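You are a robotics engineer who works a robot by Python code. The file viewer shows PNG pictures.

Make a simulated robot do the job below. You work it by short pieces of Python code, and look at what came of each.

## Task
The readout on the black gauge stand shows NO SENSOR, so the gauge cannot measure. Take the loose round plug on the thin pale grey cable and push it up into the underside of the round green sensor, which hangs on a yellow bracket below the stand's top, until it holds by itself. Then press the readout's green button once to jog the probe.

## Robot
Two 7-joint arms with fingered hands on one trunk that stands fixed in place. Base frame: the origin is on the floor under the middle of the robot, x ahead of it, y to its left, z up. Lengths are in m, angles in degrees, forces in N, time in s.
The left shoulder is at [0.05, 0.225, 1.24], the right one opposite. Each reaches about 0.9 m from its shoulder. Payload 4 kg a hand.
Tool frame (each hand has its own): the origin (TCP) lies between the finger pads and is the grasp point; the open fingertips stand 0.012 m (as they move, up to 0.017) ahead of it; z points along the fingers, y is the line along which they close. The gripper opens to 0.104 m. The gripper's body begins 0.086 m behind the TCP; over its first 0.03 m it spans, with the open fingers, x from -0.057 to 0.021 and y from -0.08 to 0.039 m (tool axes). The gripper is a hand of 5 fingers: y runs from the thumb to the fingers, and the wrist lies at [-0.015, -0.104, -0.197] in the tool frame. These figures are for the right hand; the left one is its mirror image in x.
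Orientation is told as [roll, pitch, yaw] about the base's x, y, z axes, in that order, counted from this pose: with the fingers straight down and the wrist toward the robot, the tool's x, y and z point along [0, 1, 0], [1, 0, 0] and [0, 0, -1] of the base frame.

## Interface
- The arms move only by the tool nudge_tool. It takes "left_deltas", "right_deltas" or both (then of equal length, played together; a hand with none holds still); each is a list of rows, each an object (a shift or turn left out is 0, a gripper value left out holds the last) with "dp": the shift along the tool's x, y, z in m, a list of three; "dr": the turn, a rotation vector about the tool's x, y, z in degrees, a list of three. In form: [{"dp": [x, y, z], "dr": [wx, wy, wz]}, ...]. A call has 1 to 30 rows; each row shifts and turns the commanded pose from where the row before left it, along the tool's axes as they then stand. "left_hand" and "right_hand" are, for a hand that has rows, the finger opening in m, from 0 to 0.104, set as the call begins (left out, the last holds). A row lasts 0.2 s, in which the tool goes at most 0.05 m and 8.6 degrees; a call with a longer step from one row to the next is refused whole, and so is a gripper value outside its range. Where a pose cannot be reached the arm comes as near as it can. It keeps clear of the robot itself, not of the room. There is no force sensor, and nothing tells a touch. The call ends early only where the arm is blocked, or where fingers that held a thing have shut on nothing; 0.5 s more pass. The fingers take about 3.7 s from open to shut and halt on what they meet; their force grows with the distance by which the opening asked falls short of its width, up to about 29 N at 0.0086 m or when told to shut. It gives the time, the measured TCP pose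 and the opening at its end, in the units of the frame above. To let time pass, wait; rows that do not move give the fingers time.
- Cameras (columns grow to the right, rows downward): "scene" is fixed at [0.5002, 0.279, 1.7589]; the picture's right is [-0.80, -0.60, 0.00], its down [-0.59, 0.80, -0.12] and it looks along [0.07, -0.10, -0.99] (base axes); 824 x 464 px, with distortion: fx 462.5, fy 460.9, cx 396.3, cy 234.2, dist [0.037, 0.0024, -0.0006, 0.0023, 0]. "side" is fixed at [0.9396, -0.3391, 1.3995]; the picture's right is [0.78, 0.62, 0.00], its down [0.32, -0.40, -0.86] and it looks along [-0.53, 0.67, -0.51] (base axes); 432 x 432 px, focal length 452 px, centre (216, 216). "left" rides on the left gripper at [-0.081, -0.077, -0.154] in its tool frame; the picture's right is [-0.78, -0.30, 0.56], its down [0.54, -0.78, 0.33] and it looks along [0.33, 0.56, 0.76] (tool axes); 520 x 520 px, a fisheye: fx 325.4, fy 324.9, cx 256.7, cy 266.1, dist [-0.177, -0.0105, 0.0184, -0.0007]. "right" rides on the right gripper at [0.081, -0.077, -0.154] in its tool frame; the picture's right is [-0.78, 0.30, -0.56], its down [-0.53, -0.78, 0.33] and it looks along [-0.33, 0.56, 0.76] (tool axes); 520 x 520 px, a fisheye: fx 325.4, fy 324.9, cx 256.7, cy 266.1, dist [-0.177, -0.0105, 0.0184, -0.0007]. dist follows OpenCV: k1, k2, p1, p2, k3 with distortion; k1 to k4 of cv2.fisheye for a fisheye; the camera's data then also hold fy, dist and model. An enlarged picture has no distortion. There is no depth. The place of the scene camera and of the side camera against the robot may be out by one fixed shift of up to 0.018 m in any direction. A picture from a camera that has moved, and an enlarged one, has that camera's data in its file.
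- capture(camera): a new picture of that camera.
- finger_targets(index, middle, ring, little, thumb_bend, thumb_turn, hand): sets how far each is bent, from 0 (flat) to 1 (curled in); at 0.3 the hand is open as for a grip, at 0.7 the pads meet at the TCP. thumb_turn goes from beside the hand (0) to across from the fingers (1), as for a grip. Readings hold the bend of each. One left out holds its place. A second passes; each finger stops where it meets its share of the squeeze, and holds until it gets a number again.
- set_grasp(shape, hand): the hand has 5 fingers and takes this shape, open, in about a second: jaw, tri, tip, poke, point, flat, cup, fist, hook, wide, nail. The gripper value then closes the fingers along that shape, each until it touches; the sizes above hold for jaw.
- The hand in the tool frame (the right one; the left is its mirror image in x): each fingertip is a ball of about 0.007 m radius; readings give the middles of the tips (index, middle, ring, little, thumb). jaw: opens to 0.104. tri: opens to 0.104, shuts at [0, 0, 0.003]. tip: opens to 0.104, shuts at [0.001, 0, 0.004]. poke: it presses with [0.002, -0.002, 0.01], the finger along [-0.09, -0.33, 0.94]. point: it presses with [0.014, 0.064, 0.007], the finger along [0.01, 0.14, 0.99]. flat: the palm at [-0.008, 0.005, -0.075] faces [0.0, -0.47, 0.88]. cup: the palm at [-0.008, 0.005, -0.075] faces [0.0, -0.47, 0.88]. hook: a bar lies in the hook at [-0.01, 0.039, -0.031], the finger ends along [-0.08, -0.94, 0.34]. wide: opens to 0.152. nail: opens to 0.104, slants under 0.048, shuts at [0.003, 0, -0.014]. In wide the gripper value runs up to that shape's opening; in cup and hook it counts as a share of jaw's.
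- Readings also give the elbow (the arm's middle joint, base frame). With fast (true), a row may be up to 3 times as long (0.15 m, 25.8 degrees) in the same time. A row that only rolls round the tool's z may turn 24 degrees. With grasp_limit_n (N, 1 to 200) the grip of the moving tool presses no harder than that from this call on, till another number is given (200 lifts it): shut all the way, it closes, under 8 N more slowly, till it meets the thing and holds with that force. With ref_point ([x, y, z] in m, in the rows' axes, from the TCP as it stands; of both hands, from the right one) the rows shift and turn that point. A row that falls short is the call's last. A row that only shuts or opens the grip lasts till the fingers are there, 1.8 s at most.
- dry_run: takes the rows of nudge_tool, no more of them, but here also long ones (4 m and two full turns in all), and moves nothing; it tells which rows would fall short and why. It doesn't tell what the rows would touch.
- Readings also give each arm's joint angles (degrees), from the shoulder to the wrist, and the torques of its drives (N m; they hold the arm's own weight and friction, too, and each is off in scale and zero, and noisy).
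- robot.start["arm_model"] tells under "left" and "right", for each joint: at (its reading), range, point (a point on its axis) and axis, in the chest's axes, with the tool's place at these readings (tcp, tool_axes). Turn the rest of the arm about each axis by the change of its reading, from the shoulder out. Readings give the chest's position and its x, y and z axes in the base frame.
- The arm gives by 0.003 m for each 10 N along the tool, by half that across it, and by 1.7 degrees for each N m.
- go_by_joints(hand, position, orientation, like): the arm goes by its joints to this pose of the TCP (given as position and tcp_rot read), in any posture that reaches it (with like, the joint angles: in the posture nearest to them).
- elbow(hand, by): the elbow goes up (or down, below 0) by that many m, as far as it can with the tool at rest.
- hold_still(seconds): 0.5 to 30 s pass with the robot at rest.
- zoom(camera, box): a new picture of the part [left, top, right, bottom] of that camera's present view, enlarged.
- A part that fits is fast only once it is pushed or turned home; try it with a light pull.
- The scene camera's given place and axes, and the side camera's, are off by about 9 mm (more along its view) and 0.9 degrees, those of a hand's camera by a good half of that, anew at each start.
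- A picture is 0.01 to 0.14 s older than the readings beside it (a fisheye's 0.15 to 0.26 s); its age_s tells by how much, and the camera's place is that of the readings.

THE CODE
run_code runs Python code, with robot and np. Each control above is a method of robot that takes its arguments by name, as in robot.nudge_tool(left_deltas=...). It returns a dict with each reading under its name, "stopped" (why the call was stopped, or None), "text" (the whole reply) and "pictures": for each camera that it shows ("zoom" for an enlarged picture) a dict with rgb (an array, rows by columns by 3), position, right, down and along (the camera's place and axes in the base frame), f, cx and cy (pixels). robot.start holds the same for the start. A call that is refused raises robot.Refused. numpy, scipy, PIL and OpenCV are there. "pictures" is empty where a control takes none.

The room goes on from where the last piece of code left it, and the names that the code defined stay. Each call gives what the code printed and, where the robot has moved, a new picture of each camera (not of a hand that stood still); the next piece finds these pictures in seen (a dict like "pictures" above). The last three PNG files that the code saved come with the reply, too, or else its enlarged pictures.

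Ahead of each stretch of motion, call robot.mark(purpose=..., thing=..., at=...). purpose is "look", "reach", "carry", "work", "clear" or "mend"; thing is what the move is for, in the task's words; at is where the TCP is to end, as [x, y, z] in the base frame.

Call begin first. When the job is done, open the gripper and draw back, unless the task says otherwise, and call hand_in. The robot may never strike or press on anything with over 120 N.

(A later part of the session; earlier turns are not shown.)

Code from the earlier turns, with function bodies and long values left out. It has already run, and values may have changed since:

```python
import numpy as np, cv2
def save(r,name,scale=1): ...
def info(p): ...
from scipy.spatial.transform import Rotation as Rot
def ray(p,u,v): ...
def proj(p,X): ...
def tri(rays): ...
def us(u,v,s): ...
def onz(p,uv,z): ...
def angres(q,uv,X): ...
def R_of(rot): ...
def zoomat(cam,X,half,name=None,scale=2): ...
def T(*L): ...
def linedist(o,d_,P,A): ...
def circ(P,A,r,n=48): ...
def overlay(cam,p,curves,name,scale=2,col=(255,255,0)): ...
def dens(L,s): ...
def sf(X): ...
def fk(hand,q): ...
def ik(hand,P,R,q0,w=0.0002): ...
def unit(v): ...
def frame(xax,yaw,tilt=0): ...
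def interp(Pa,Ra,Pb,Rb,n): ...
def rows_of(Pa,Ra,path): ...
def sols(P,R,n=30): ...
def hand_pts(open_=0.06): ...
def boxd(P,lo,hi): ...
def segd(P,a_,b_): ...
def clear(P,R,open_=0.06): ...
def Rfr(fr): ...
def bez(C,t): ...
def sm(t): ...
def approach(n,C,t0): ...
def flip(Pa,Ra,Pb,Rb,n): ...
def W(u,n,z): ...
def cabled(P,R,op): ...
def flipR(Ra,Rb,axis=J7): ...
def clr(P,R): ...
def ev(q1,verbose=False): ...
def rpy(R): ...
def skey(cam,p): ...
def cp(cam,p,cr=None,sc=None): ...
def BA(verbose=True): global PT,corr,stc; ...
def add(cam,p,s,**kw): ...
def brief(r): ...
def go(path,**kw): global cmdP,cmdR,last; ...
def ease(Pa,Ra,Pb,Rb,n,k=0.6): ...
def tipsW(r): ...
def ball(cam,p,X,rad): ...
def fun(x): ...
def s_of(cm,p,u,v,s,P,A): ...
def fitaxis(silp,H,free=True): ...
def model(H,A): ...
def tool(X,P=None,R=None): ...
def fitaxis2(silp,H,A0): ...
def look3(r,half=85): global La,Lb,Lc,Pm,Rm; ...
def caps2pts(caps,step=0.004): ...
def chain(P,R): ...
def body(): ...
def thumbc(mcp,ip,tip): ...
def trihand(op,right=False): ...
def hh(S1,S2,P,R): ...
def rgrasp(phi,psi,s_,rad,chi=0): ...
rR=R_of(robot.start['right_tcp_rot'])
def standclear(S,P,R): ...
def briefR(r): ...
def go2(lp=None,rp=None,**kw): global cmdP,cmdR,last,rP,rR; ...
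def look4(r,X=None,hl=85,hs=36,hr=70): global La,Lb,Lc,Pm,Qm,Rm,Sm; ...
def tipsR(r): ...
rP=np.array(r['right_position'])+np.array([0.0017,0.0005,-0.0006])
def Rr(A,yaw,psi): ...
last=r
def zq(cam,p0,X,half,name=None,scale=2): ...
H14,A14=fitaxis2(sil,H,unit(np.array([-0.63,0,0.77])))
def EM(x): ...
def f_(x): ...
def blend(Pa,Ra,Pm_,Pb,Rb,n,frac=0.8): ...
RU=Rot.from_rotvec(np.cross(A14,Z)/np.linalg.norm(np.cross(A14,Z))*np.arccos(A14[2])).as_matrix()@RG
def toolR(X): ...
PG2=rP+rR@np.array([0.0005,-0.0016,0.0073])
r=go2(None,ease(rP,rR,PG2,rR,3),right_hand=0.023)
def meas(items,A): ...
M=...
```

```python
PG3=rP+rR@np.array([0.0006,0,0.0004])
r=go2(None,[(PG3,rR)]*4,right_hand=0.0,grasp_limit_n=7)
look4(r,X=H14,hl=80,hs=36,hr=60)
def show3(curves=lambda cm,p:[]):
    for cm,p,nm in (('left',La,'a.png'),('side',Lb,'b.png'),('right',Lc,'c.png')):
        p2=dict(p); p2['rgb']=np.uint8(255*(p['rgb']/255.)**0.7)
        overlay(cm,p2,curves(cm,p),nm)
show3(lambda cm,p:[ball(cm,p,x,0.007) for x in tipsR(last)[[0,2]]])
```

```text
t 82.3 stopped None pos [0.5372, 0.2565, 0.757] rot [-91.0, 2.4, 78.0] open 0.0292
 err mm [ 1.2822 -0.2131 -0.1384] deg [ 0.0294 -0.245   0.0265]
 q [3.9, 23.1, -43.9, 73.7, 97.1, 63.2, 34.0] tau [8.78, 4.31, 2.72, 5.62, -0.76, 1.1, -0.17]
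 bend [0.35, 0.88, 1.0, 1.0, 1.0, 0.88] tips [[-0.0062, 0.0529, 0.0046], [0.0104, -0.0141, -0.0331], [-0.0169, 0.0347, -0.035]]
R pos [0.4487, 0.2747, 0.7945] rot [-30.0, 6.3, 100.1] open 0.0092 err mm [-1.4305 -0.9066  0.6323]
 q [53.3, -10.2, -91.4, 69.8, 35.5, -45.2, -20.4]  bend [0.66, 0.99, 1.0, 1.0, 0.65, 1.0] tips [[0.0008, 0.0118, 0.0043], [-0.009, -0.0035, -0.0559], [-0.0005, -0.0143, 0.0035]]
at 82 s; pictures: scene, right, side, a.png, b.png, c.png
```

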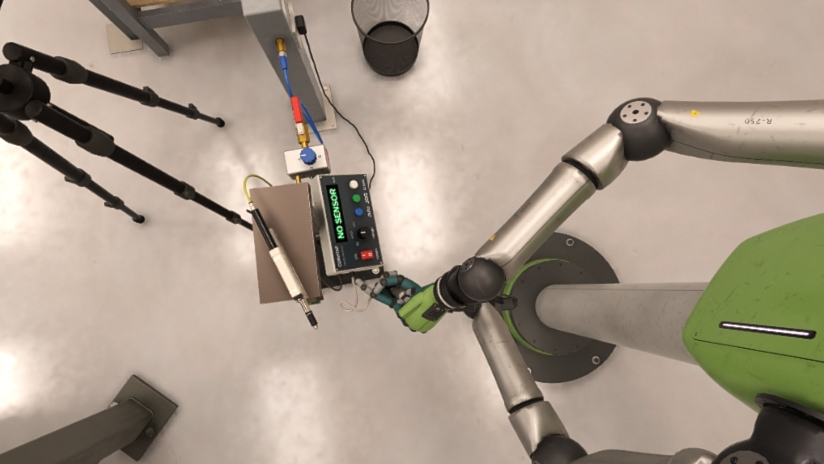

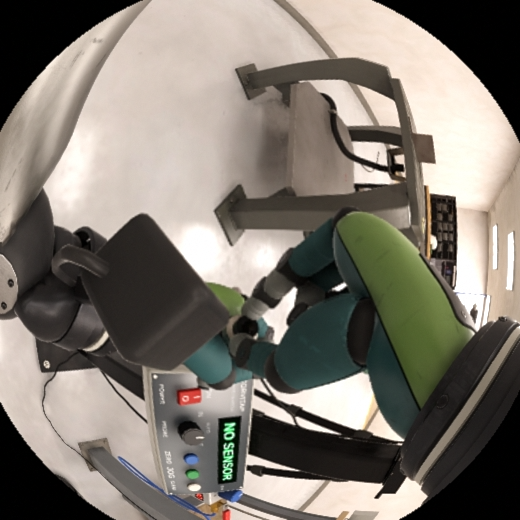

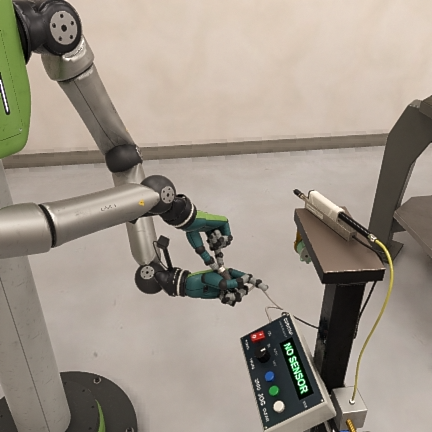

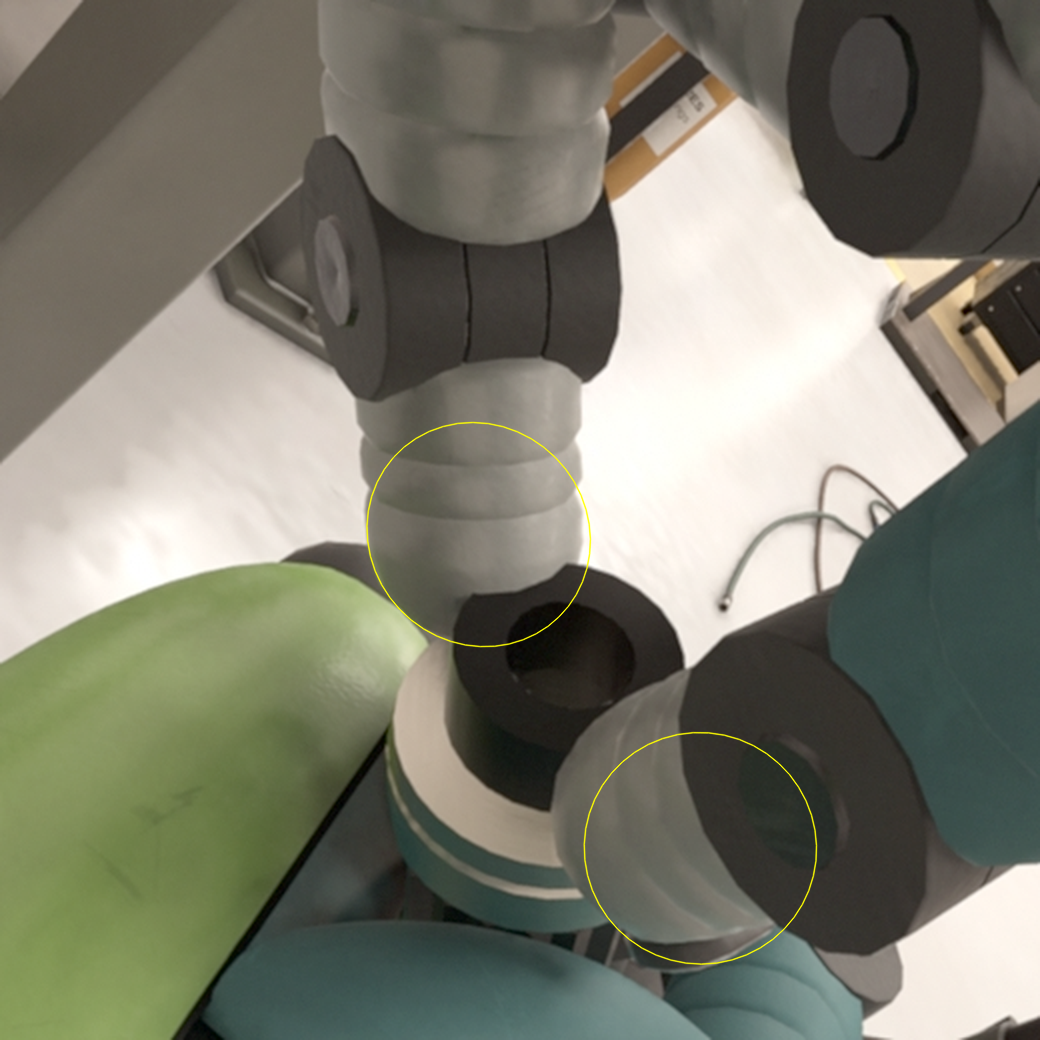

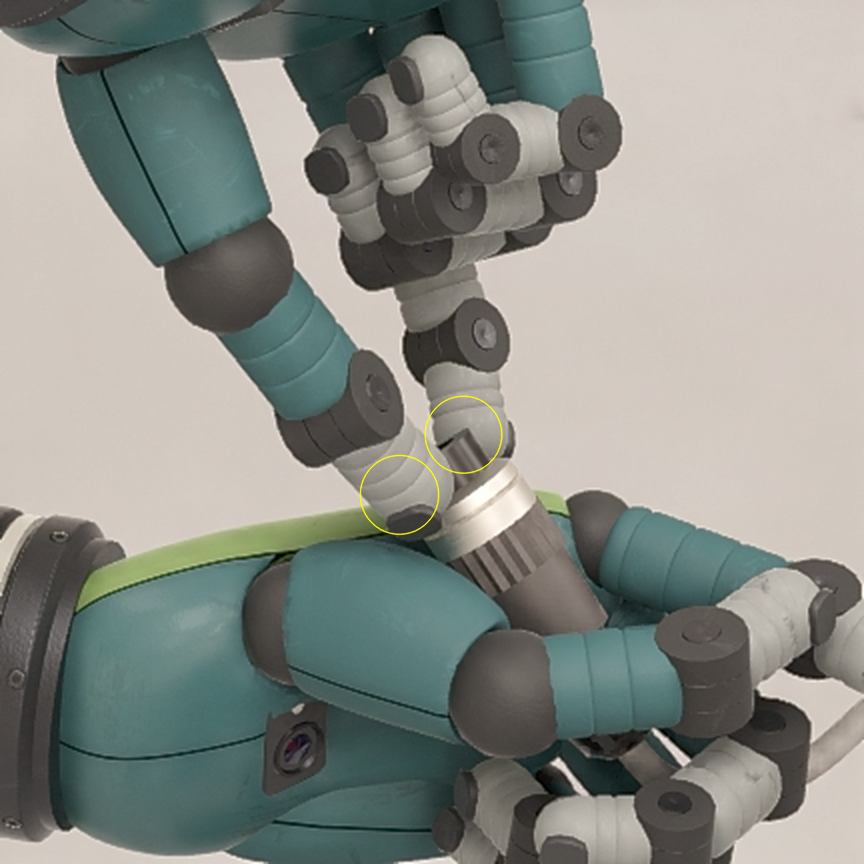

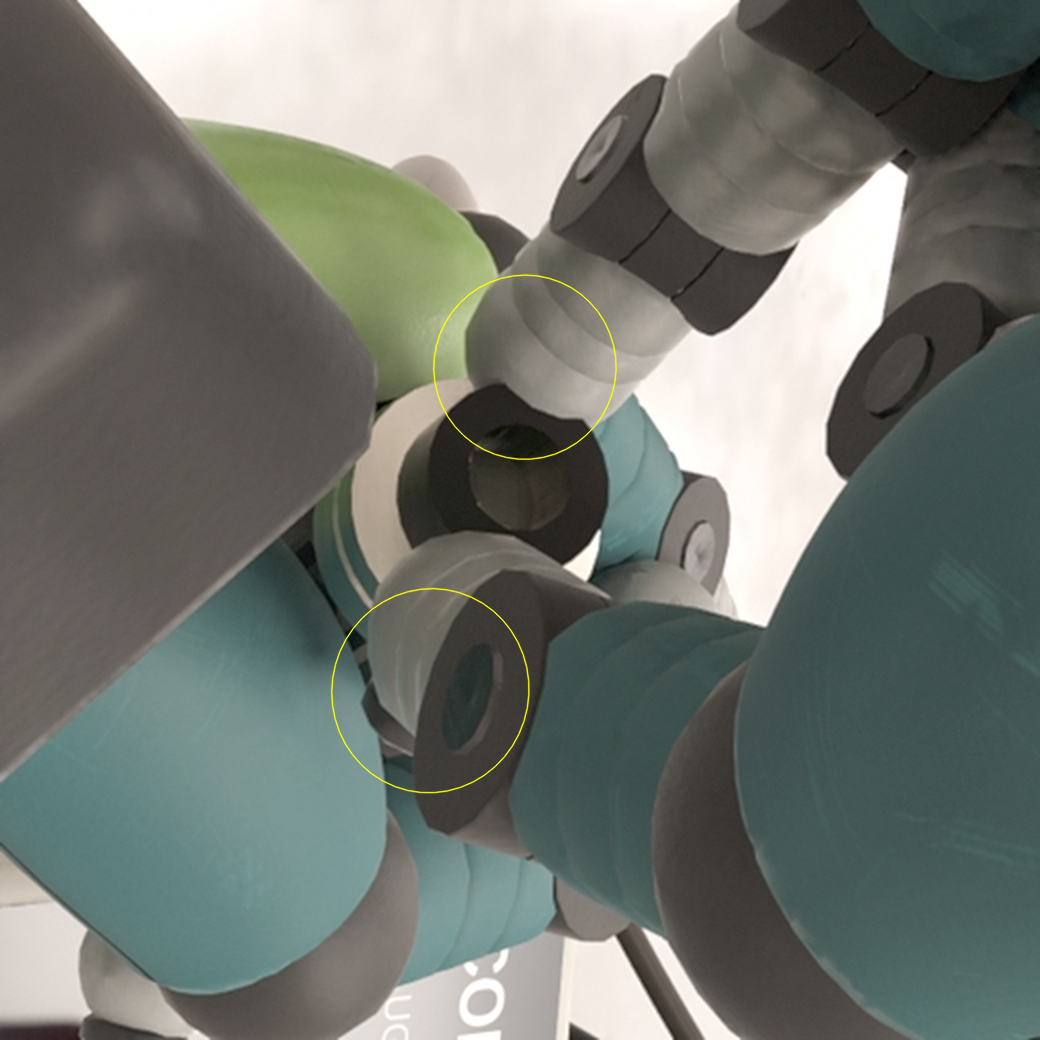

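```python
st17=last
M=meas([('idx',(474,535),(471,432),(552,350)),('thm',(675,822),(410,495),(478,640)),('nose',(569,655),(436,447),(519,477))],A14)
print(last['text'])
p=robot.capture(camera='side')['pictures']['side']; zq('side',p,np.array([0.40,0.24,0.83]),70,'b.png')
```

```text
idx LS [0.4488 0.2874 0.7886] [ 0.2 13.   5.1] [0.4 0.4]
idx RS [0.4488 0.2881 0.7895] [-0.4 13.6  4.3] [0.7 0.7]
idx LR [0.4563 0.2941 0.784 ] [-5.1 18.8 12.8] [0.1 0.1]
idx all [0.4489 0.2879 0.789 ] [-0.2 13.5  4.8] [1.  1.2 0.3]
thm LS [0.4538 0.2635 0.7919] [ -0.8 -11.6   4.9] [0.2 0.2]
thm RS [0.454  0.2646 0.793 ] [ -1.7 -10.6   4.1] [1.7 1.7]
thm LR [0.4669 0.2723 0.7851] [-10.2  -4.5  17.4] [0.6 0.6]
thm all [0.4541 0.2644 0.7926] [ -1.5 -10.8   4.4] [0.9 2.2 1.3]
nose LS [0.4496 0.2759 0.792 ] [0.3 1.3 2.6] [0.8 0.8]
nose RS [0.4495 0.2768 0.7929] [-0.3  2.1  1.8] [0.4 0.4]
nose LR [0.4587 0.2829 0.7863] [-6.   7.1 12.1] [0.2 0.2]
nose all [0.4496 0.2764 0.7923] [-0.1  1.7  2.4] [1.3 1.1 0.3]
LS mid->centre in R [-0.2155  0.5482  1.2211] line [ 0.9743 24.6263  0.1647]
RS mid->centre in R [-0.0065  0.5635  1.202 ] line [ 1.2788 24.2261  0.2243]
all mid->centre in R [0.0126 0.4096 1.3602] line [ 1.2892 24.2817  0.3476]
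time: 82.3
left_position: [0.5372, 0.2565, 0.757]
left_tcp_rot: [-91.0, 2.4, 78.0]
left_opening: 0.0292
left_shape: fingers
left_bend: [0.35, 0.88, 1.0, 1.0, 1.0, 0.88]
left_fingertips: [[-0.0062, 0.0529, 0.0046], [0.0104, -0.0141, -0.0331], [0.0255, -0.0041, -0.0666], [0.0359, -0.0059, -0.0716], [-0.0169, 0.0347, -0.035]]
left_joint angles: [3.9, 23.1, -43.9, 73.7, 97.1, 63.2, 34.0]
left_joint torques: [8.78, 4.31, 2.72, 5.62, -0.76, 1.1, -0.17]
left_elbow: [0.086, 0.3499, 0.9146]
right_position: [0.4487, 0.2747, 0.7945]
right_tcp_rot: [-30.0, 6.3, 100.1]
right_opening: 0.0092
right_shape: tip
right_bend: [0.66, 0.99, 1.0, 1.0, 0.65, 1.0]
right_fingertips: [[0.0008, 0.0118, 0.0043], [-0.009, -0.0035, -0.0559], [-0.0255, -0.0067, -0.0647], [-0.0359, -0.0066, -0.0688], [-0.0005, -0.0143, 0.0035]]
right_joint angles: [53.3, -10.2, -91.4, 69.8, 35.5, -45.2, -20.4]
right_joint torques: [23.08, -5.93, 3.74, 3.56, -0.39, 0.33, -0.37]
right_elbow: [0.3223, -0.1438, 1.0393]
right joints allow a turn about the tool's z of: [40.0, -30.0]
chest position: [0.0001, -0.0007, 1.2404]
chest axes: [[1.0, 0.0, 0.0], [0.0, 1.0, 0.0], [0.0, 0.0, 1.0]]
at 82 s; pictures: b.png
```

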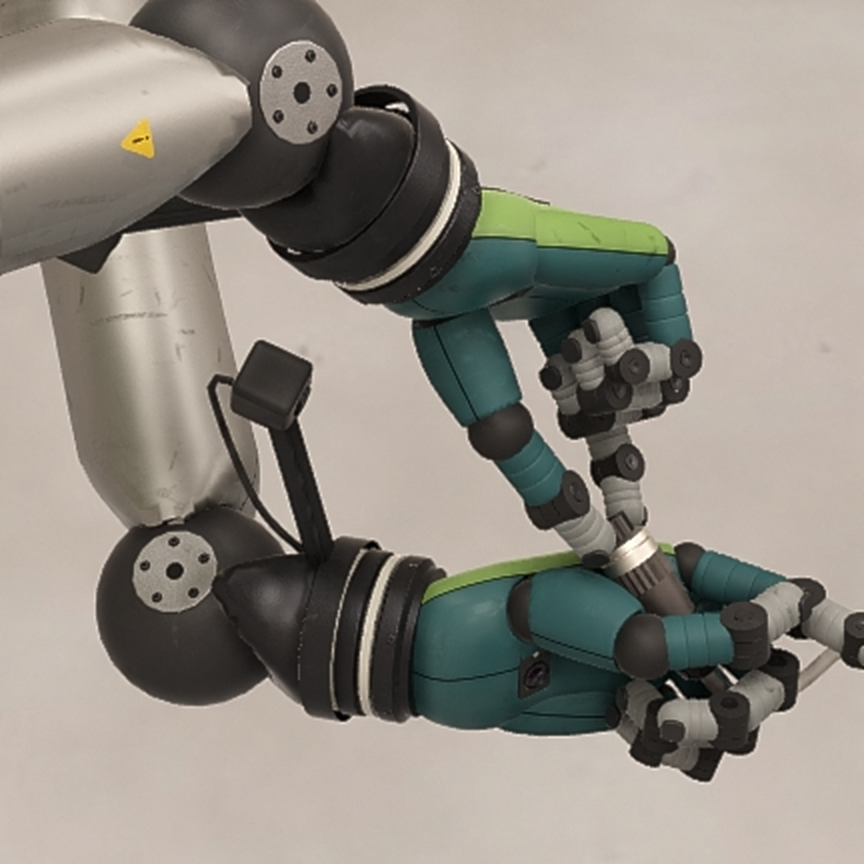

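```python
for Pq,tw in (([0.48,0.24,0.82],-15),([0.48,0.24,0.82],-30),([0.49,0.25,0.815],-40)):
    Rq=Rot.from_euler('z',tw,degrees=True).as_matrix()@RU
    d=robot.dry_run(right_deltas=rows_of(rP,rR,ease(rP,rR,np.array(Pq),Rq,10))); print(Pq,tw,d['text'][:200]); print(ik('right',np.array(Pq),Rq,np.array(last['right_joint angles'])))
r=robot.finger_targets(middle=0.7,hand='left'); last=r; brief(r); briefR(r)
look4(r,X=H14,hl=80,hs=40,hr=60); show3()
```

```text
[0.48, 0.24, 0.82] -15 every row is in reach
right fingertips at the last pose, as now bent (base frame): [[0.479, 0.251, 0.817], [0.5, 0.236, 0.873], [0.517, 0.231, 0.878], [0.529, 0.231, 0.881], [0.479, 0.226, 0.817]]
(array([ 53.0892, -14.3069, -64.5578,  45.7411,  73.3497, -62.9205, -39.259 ]), np.float64(0.00018016586179088825))
[0.48, 0.24, 0.82] -30 every row is in reach
right fingertips at the last pose, as now bent (base frame): [[0.482, 0.251, 0.817], [0.498, 0.231, 0.873], [0.514, 0.222, 0.878], [0.525, 0.218, 0.881], [0.475, 0.227, 0.817]]
(array([ 51.5358,  -8.759 , -69.6815,  57.6218,  65.2358, -55.2046, -15.5039]), np.float64(7.707018855969385e-05))
[0.49, 0.25, 0.815] -40 every row is in reach
right fingertips at the last pose, as now bent (base frame): [[0.494, 0.261, 0.812], [0.507, 0.238, 0.868], [0.52, 0.226, 0.873], [0.531, 0.221, 0.876], [0.483, 0.238, 0.812]]
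(array([ 50.8021,  -9.4073, -70.6511,  58.0106,  57.1424, -51.6046,  -2.0327]), np.float64(4.0508795660370156e-05))
t 83.6 stopped None pos [0.5367, 0.2565, 0.7572] rot [-90.8, 2.3, 78.2] open 0.0296
 err mm [ 0.7822 -0.2131  0.0616] deg [ 0.1689 -0.07    0.218 ]
 q [3.7, 23.0, -43.8, 74.0, 97.3, 63.3, 33.4] tau [8.0, 4.61, 3.14, 5.21, -0.4, 0.87, -0.14]
 bend [0.35, 0.76, 1.0, 1.0, 1.0, 0.87] tips [[-0.0062, 0.0529, 0.0046], [0.0097, -0.0021, -0.0081], [-0.0175, 0.0359, -0.036]]
R pos [0.4491, 0.2766, 0.794] rot [-30.0, 6.5, 100.0] open 0.0089 err mm [-1.0305  0.9934  0.1323]
 q [53.2, -10.3, -91.4, 69.6, 35.5, -45.1, -20.4]  bend [0.66, 1.0, 1.0, 1.0, 0.65, 1.0] tips [[0.0008, 0.0118, 0.0043], [-0.0083, -0.0023, -0.058], [0.0008, -0.0122, 0.0032]]
at 84 s; pictures: scene, side, a.png, b.png, c.png
```

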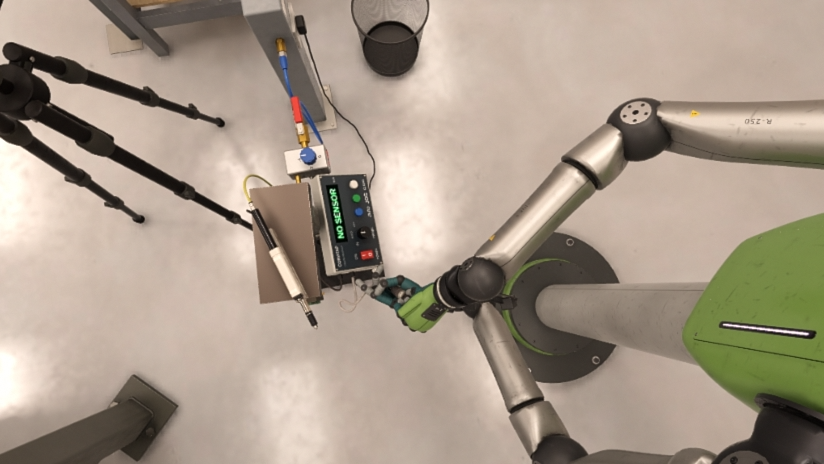

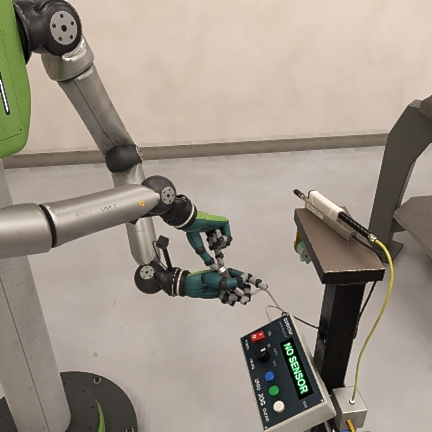

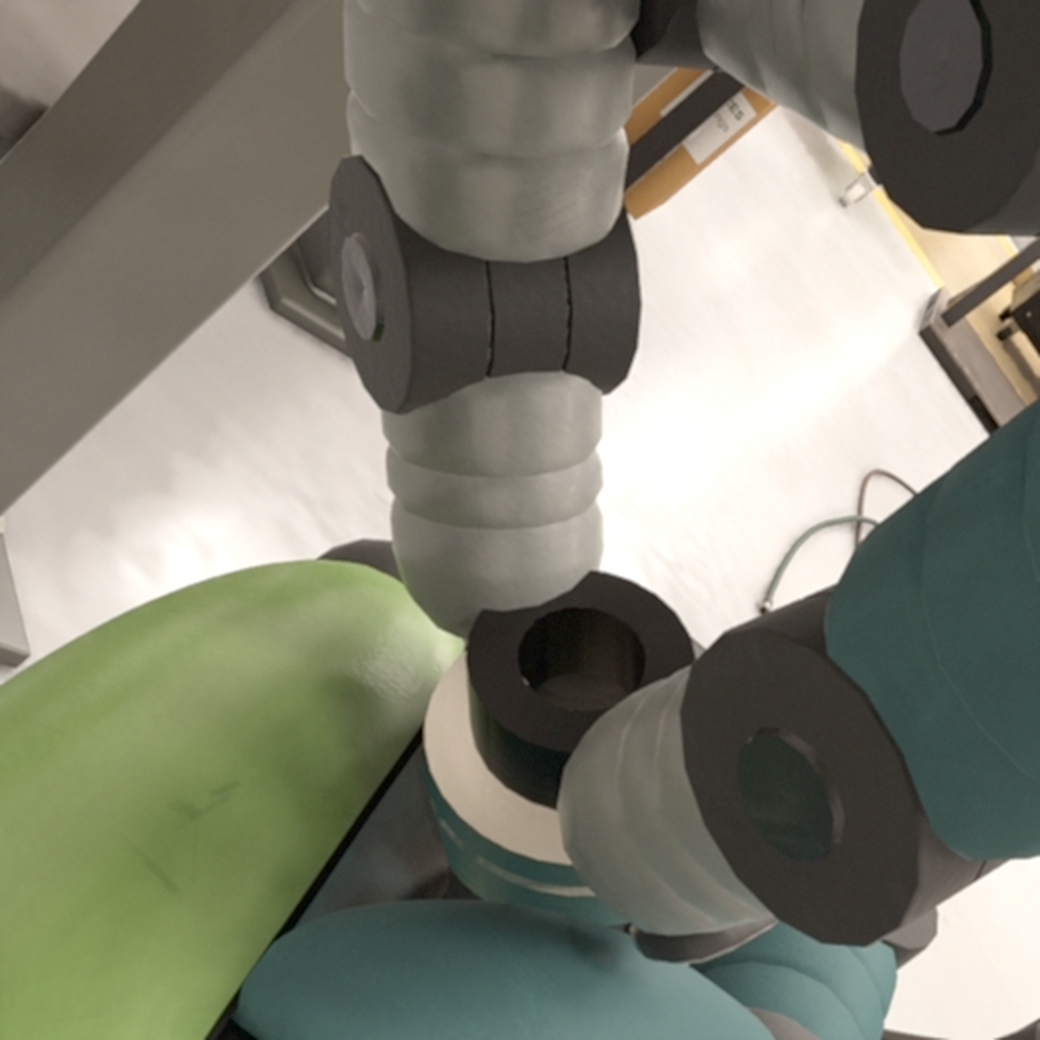

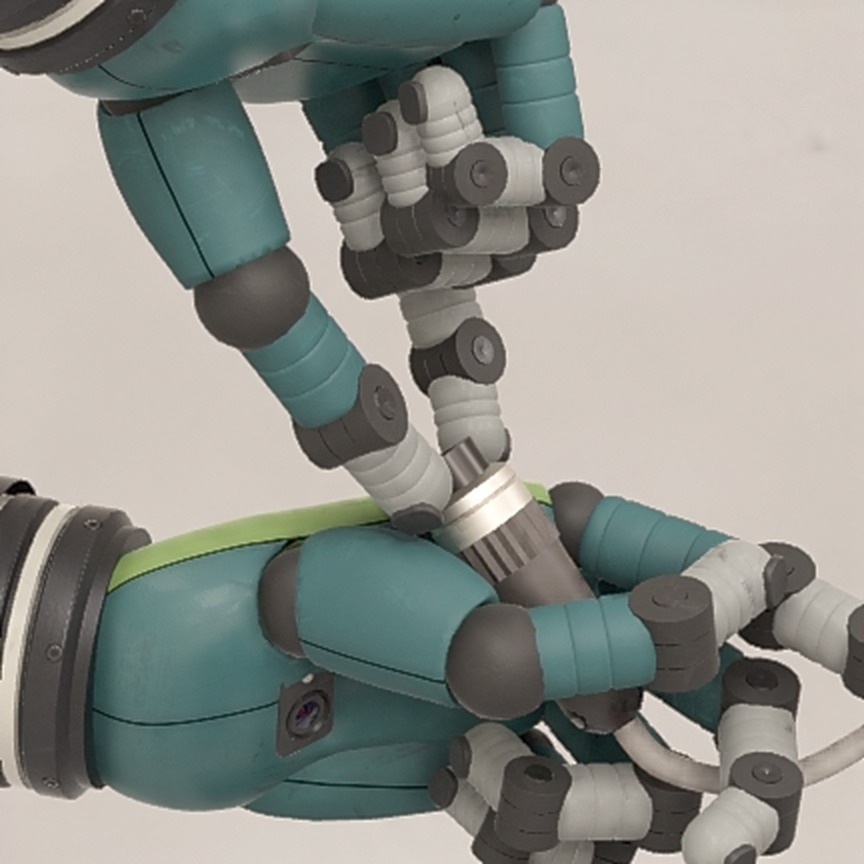

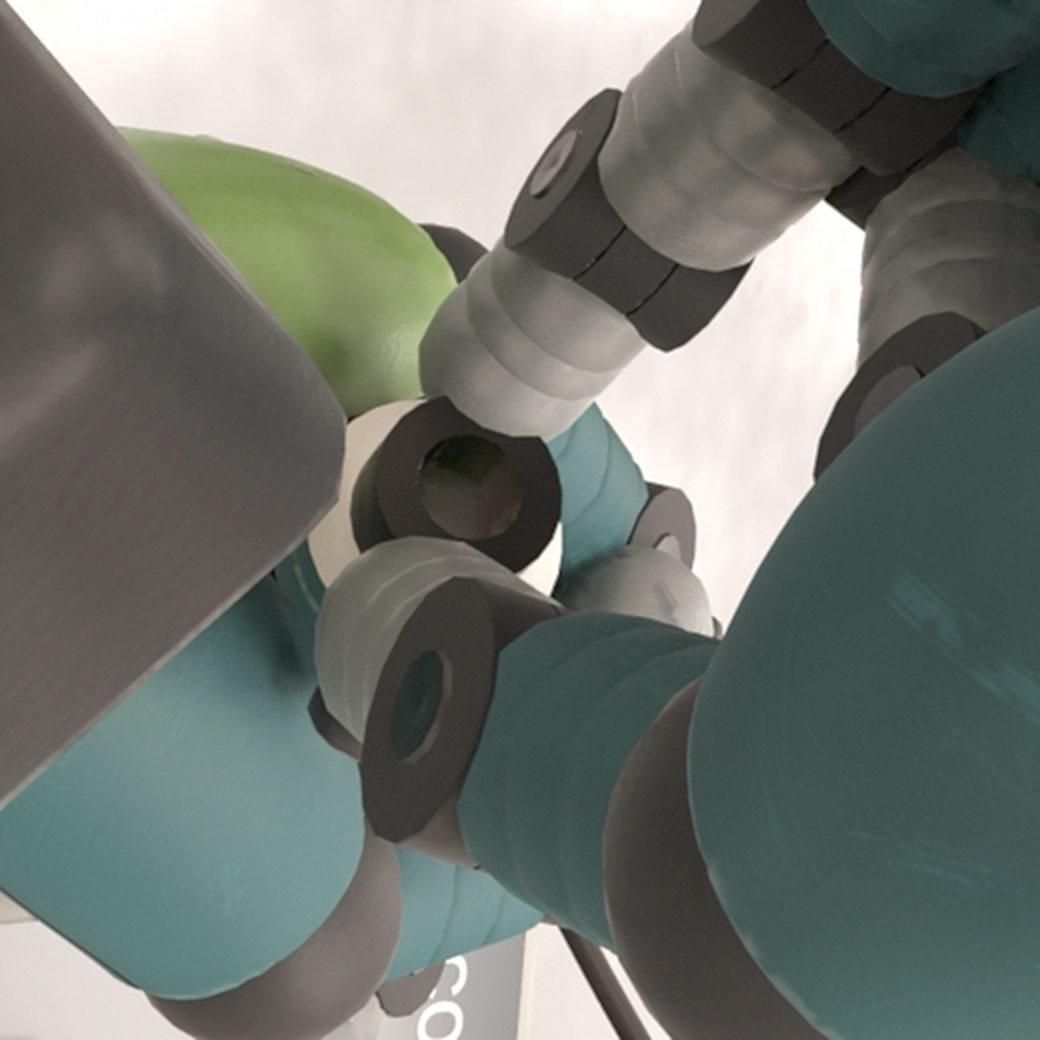

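```python
r=robot.set_grasp(shape='tri',hand='left'); last=r; brief(r); briefR(r)
look4(r,X=H14-A14*0.02,hl=100,hs=45,hr=70); show3()
```

```text
t 84.9 stopped None pos [0.5364, 0.2568, 0.7571] rot [-90.7, 2.3, 78.0] open 0.0973
 err mm [ 0.4822  0.0869 -0.0384] deg [0.1896 0.0274 0.0138]
 q [3.7, 23.2, -43.8, 74.1, 97.3, 63.2, 33.5] tau [8.74, 3.48, 2.35, 5.56, -0.63, 0.59, -0.13]
 bend [0.31, 0.26, 0.95, 0.96, 0.33, 0.98] tips [[-0.0084, 0.0583, 0.002], [0.0073, 0.0663, 0.0019], [-0.0007, -0.0576, 0.0026]]
R pos [0.4488, 0.2767, 0.7941] rot [-30.0, 6.5, 100.0] open 0.0088 err mm [-1.3305  1.0934  0.2323]
 q [53.2, -10.3, -91.4, 69.6, 35.5, -45.2, -20.4]  bend [0.71, 1.0, 1.0, 1.0, 0.66, 1.0] tips [[0.002, 0.0035, 0.0023], [-0.0083, -0.0023, -0.058], [0.0009, -0.0085, 0.0002]]
at 88 s; pictures: scene, right, left, side, a.png, b.png, c.png
```

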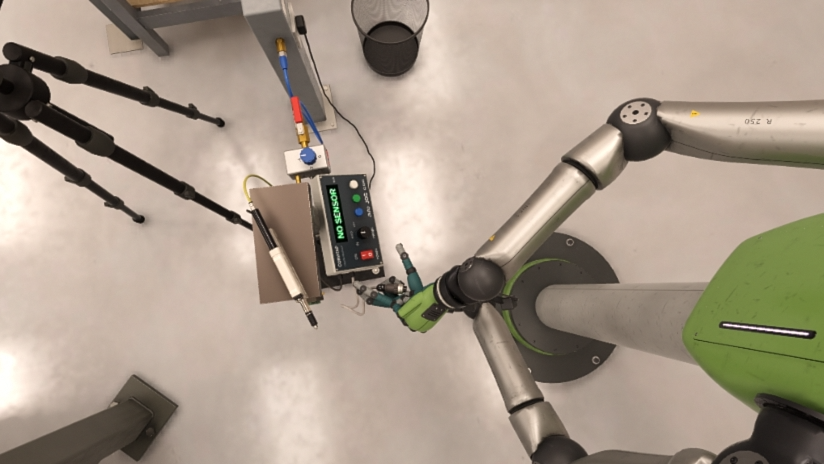

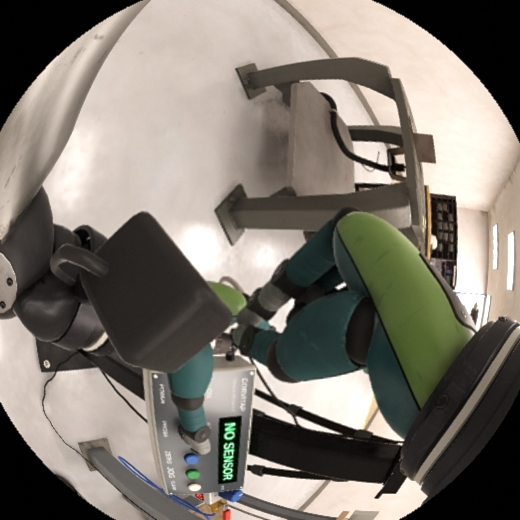

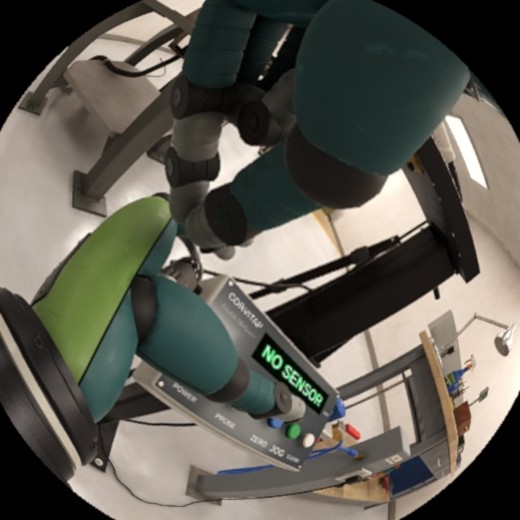

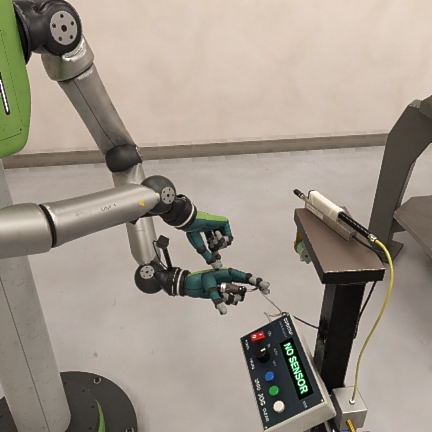

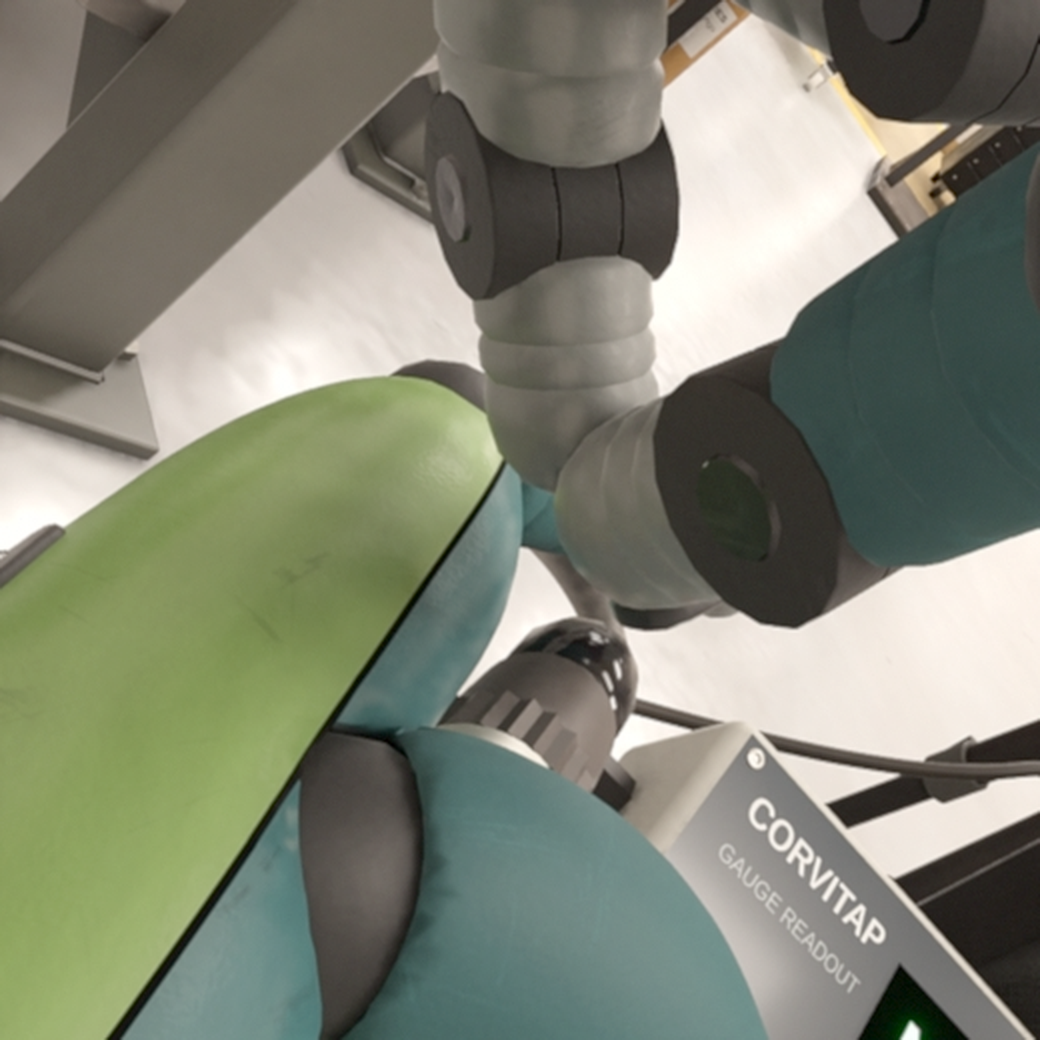

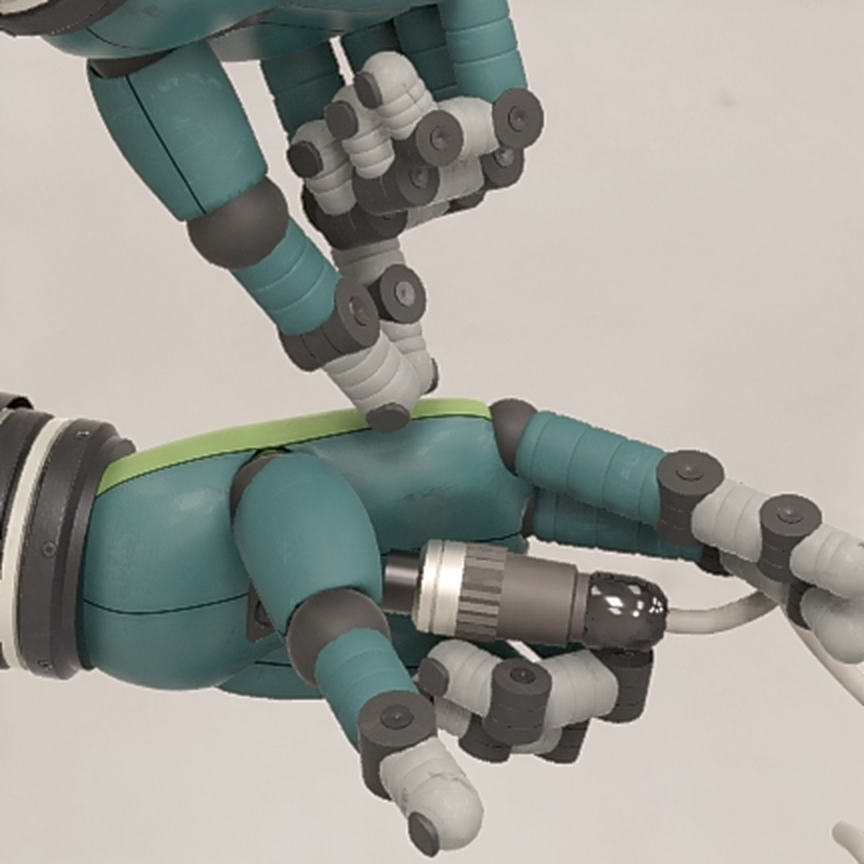

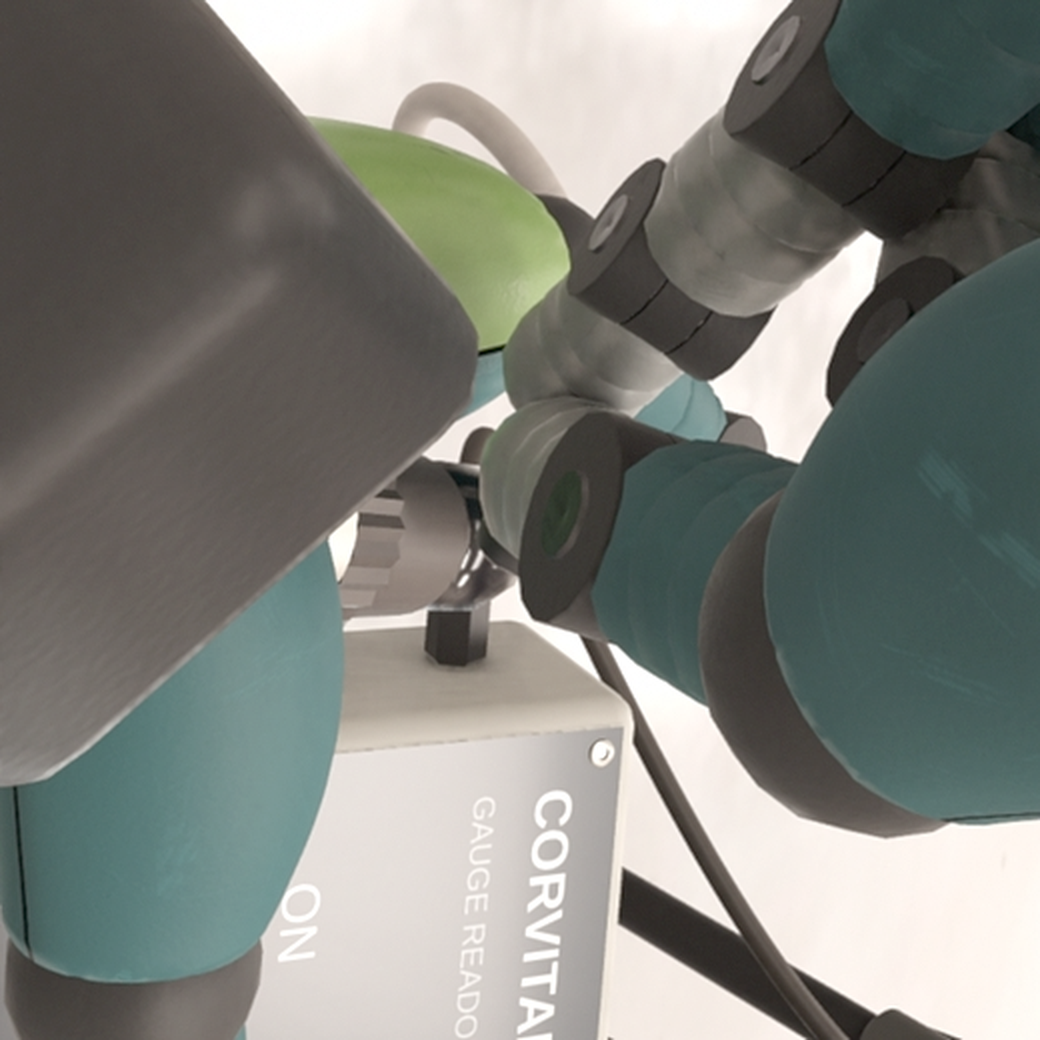

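```python
st18=last
X0=np.array([0.49,0.27,0.748])
La=zoomat('left',X0,90,'a.png'); Lb=zoomat('side',X0,36,'b.png'); Ld=zoomat('scene',X0+np.array([0.01,0,0]),39,'c.png')
print(last['text'])
```

```text
time: 84.9
left_position: [0.5364, 0.2568, 0.7571]
left_tcp_rot: [-90.7, 2.3, 78.0]
left_opening: 0.0973
left_shape: tri
left_bend: [0.31, 0.26, 0.95, 0.96, 0.33, 0.98]
left_fingertips: [[-0.0084, 0.0583, 0.002], [0.0073, 0.0663, 0.0019], [0.0252, -0.0072, -0.0556], [0.0361, -0.0073, -0.0619], [-0.0007, -0.0576, 0.0026]]
left_joint angles: [3.7, 23.2, -43.8, 74.1, 97.3, 63.2, 33.5]
left_joint torques: [8.74, 3.48, 2.35, 5.56, -0.63, 0.59, -0.13]
left_elbow: [0.0851, 0.3505, 0.9115]
right_position: [0.4488, 0.2767, 0.7941]
right_tcp_rot: [-30.0, 6.5, 100.0]
right_opening: 0.0088
right_shape: tip
right_bend: [0.71, 1.0, 1.0, 1.0, 0.66, 1.0]
right_fingertips: [[0.002, 0.0035, 0.0023], [-0.0083, -0.0023, -0.058], [-0.0254, -0.0042, -0.0649], [-0.0366, -0.0062, -0.0703], [0.0009, -0.0085, 0.0002]]
right_joint angles: [53.2, -10.3, -91.4, 69.6, 35.5, -45.2, -20.4]
right_joint torques: [23.51, -7.27, 3.75, 4.41, -0.05, 0.98, -0.27]
right_elbow: [0.3223, -0.1438, 1.0393]
chest position: [0.0001, -0.0007, 1.2404]
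chest axes: [[1.0, 0.0, 0.0], [0.0, 1.0, 0.0], [0.0, 0.0, 1.0]]
at 92 s; pictures: a.png, b.png, c.png
```

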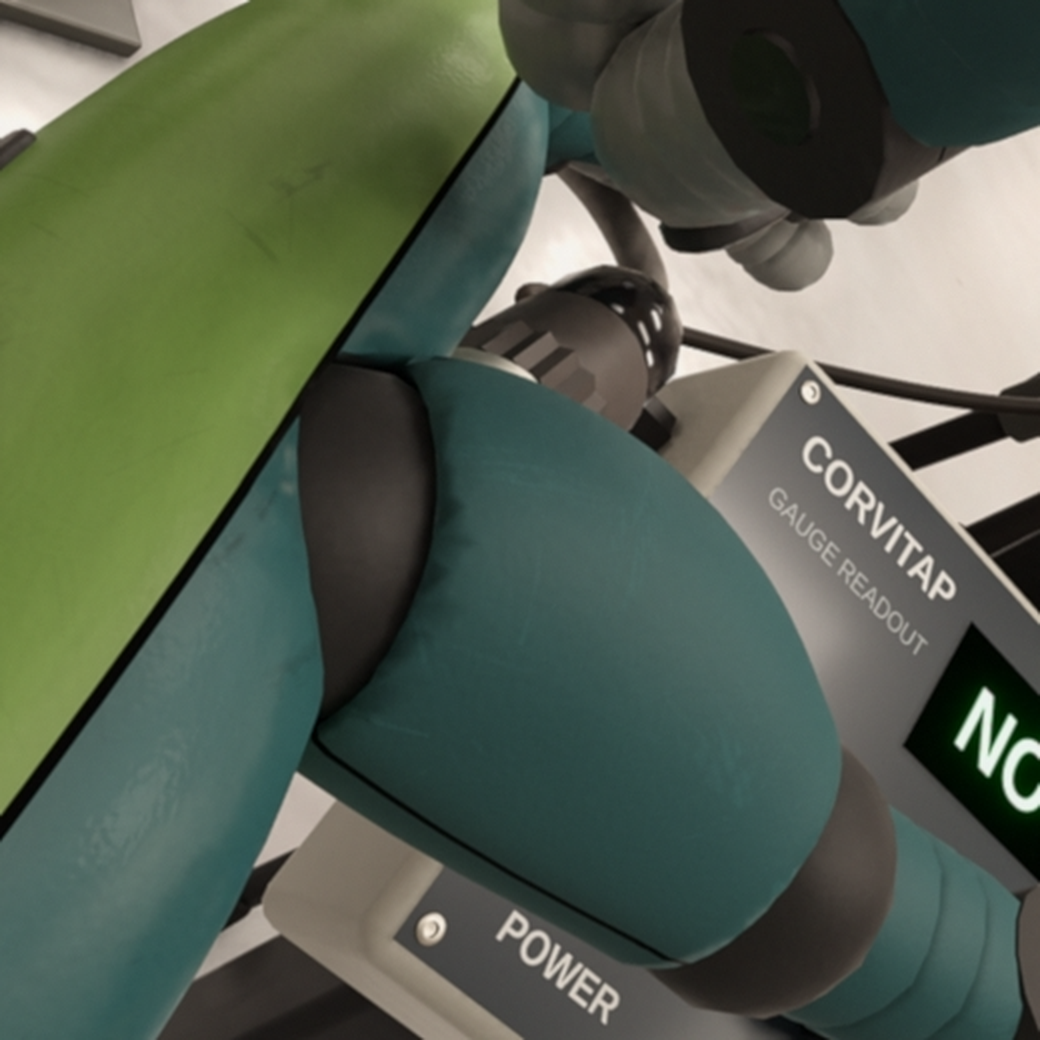

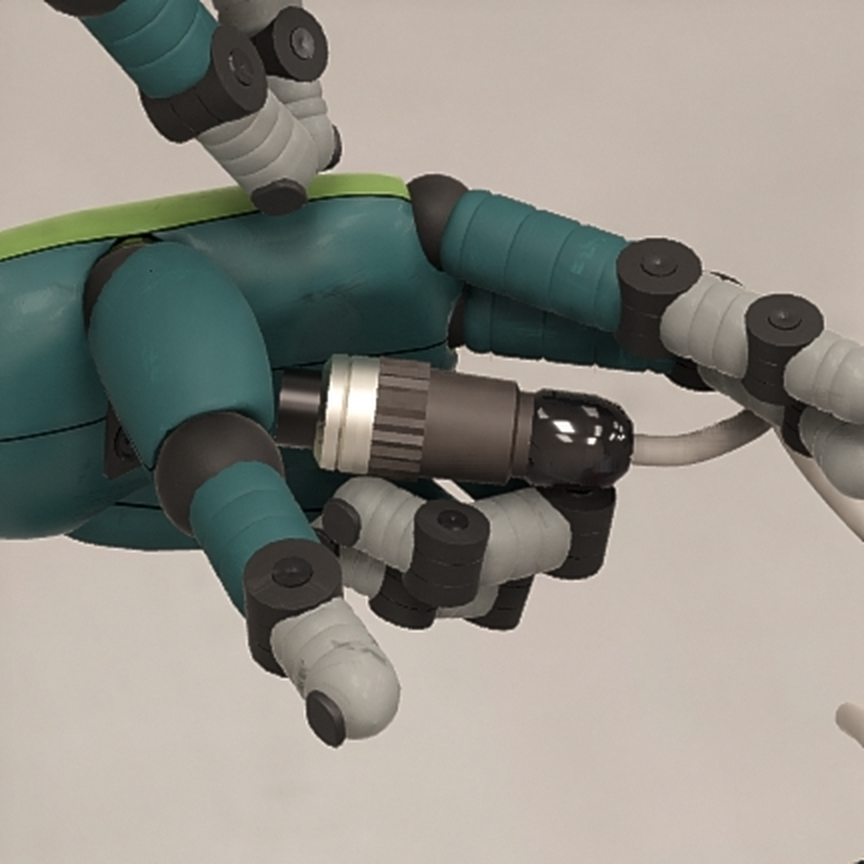

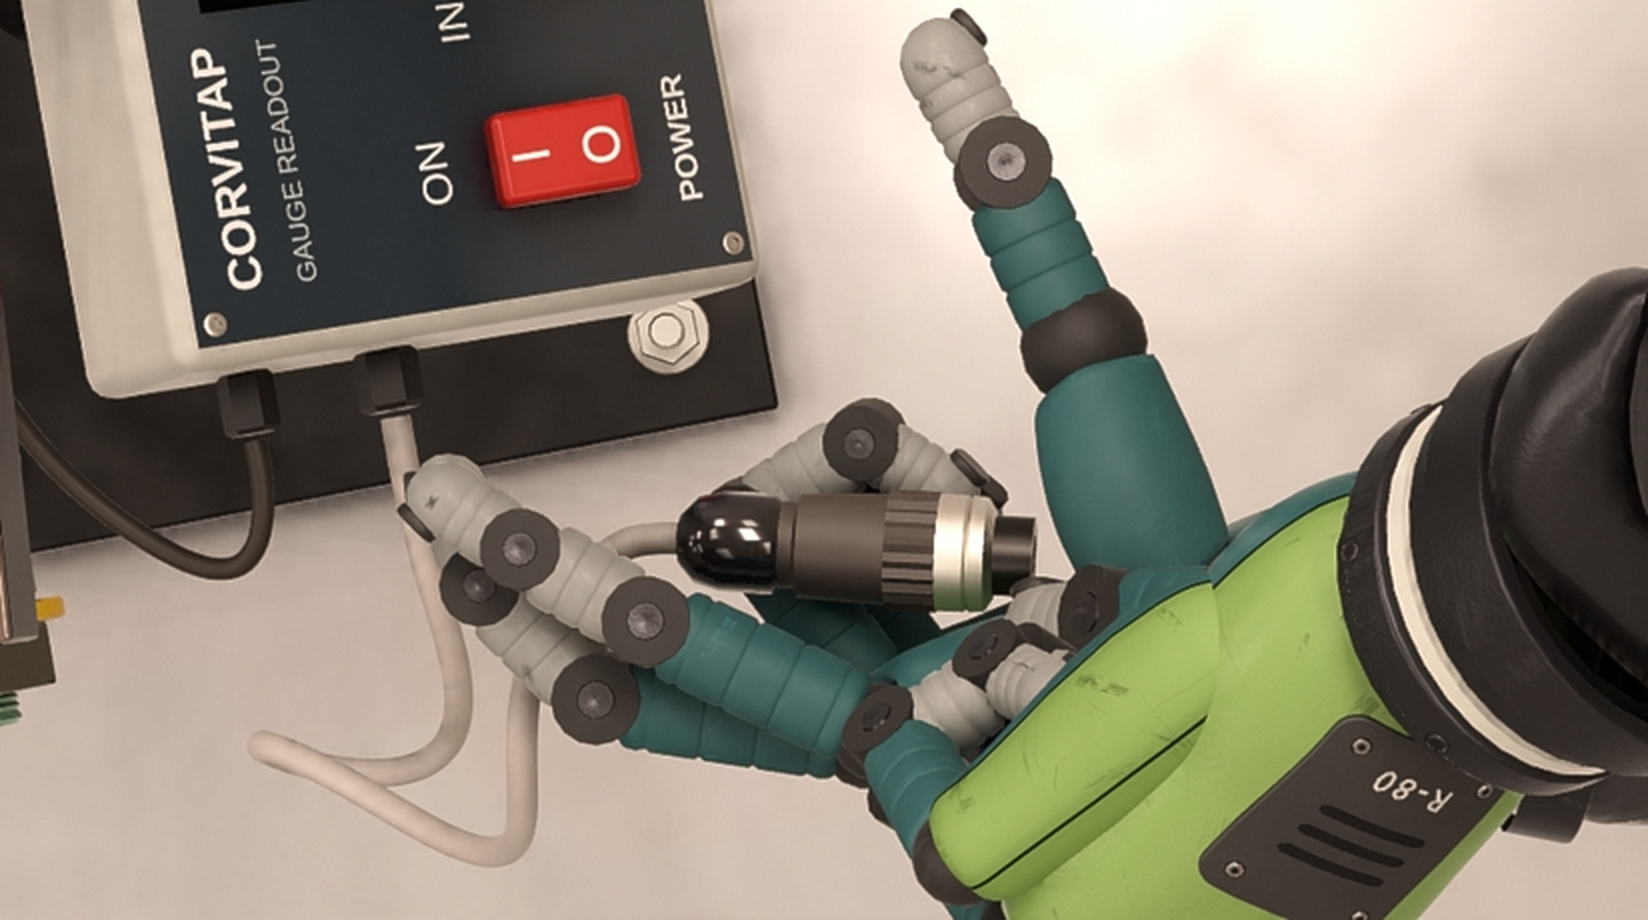

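```python
L18=(La,Lb,Ld)
def TS(b,d):
    X,e=T(('side',Lb,*b,2),('scene',Ld,*d,2)); return X,e
pts={'nose':((279,408),(1034,555)),'tail':((633,448),(679,538)),'collar':((348,414),(960,552)),'bodyend':((515,433),(792,545)),'ringDIP':((451,520),(858,444)),'thIP':((292,569),(1005,161)),'iPIP':((657,261),(645,621)),'iDIP':((783,318),(519,548))}
Q18={}
for k,(b,d) in pts.items():
    X,e=TS(b,d); Q18[k]=X; print(k,X.round(4),(tool(X)*1000).round(1),(e*1000).round(1))
p=robot.capture(camera='side')['pictures']['side']; Le=zq('side',p,np.array([0.53,0.32,0.73]),45,'b.png')
cab=[(650,538),(620,545),(522,700),(521,760),(518,830),(490,850),(400,810),(330,772),(262,745)]
cur=[]
for uv in cab:
    o,d=ray(cp('scene',Ld),*us(*uv,2)); cur.append(np.array([o+d*(z-o[2])/d[2] for z in (0.70,0.76)]))
    for z in (0.72,0.74): cur.append(np.array([o+d*(z-o[2])/d[2]]))
overlay('side',Le,cur,'b.png')
```

```text
nose [0.4609 0.2614 0.7446] [ 12.1 -10.7 -75. ] [0.3 0.3]
tail [0.5147 0.2968 0.74  ] [ 15.4  35.3 -29.7] [0.5 0.5]
collar [0.4717 0.2686 0.744 ] [ 12.3  -1.4 -65.9] [0.1 0.1]
bodyend [0.497  0.2855 0.7417] [ 14.1  20.5 -44.7] [0. 0.]
ringDIP [0.4984 0.2639 0.7366] [ 20.1  -0.2 -38.9] [0.3 0.3]
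thIP [0.506  0.2083 0.7685] [ -9.5 -54.2 -19.5] [0.1 0.1]
iPIP [0.5095 0.3109 0.7719] [-17.1  46.7 -37.3] [0.1 0.1]
iDIP [0.5351 0.3138 0.7698] [-15.1  54.9 -13. ] [0. 0.]
at 94 s; pictures: b.png
```

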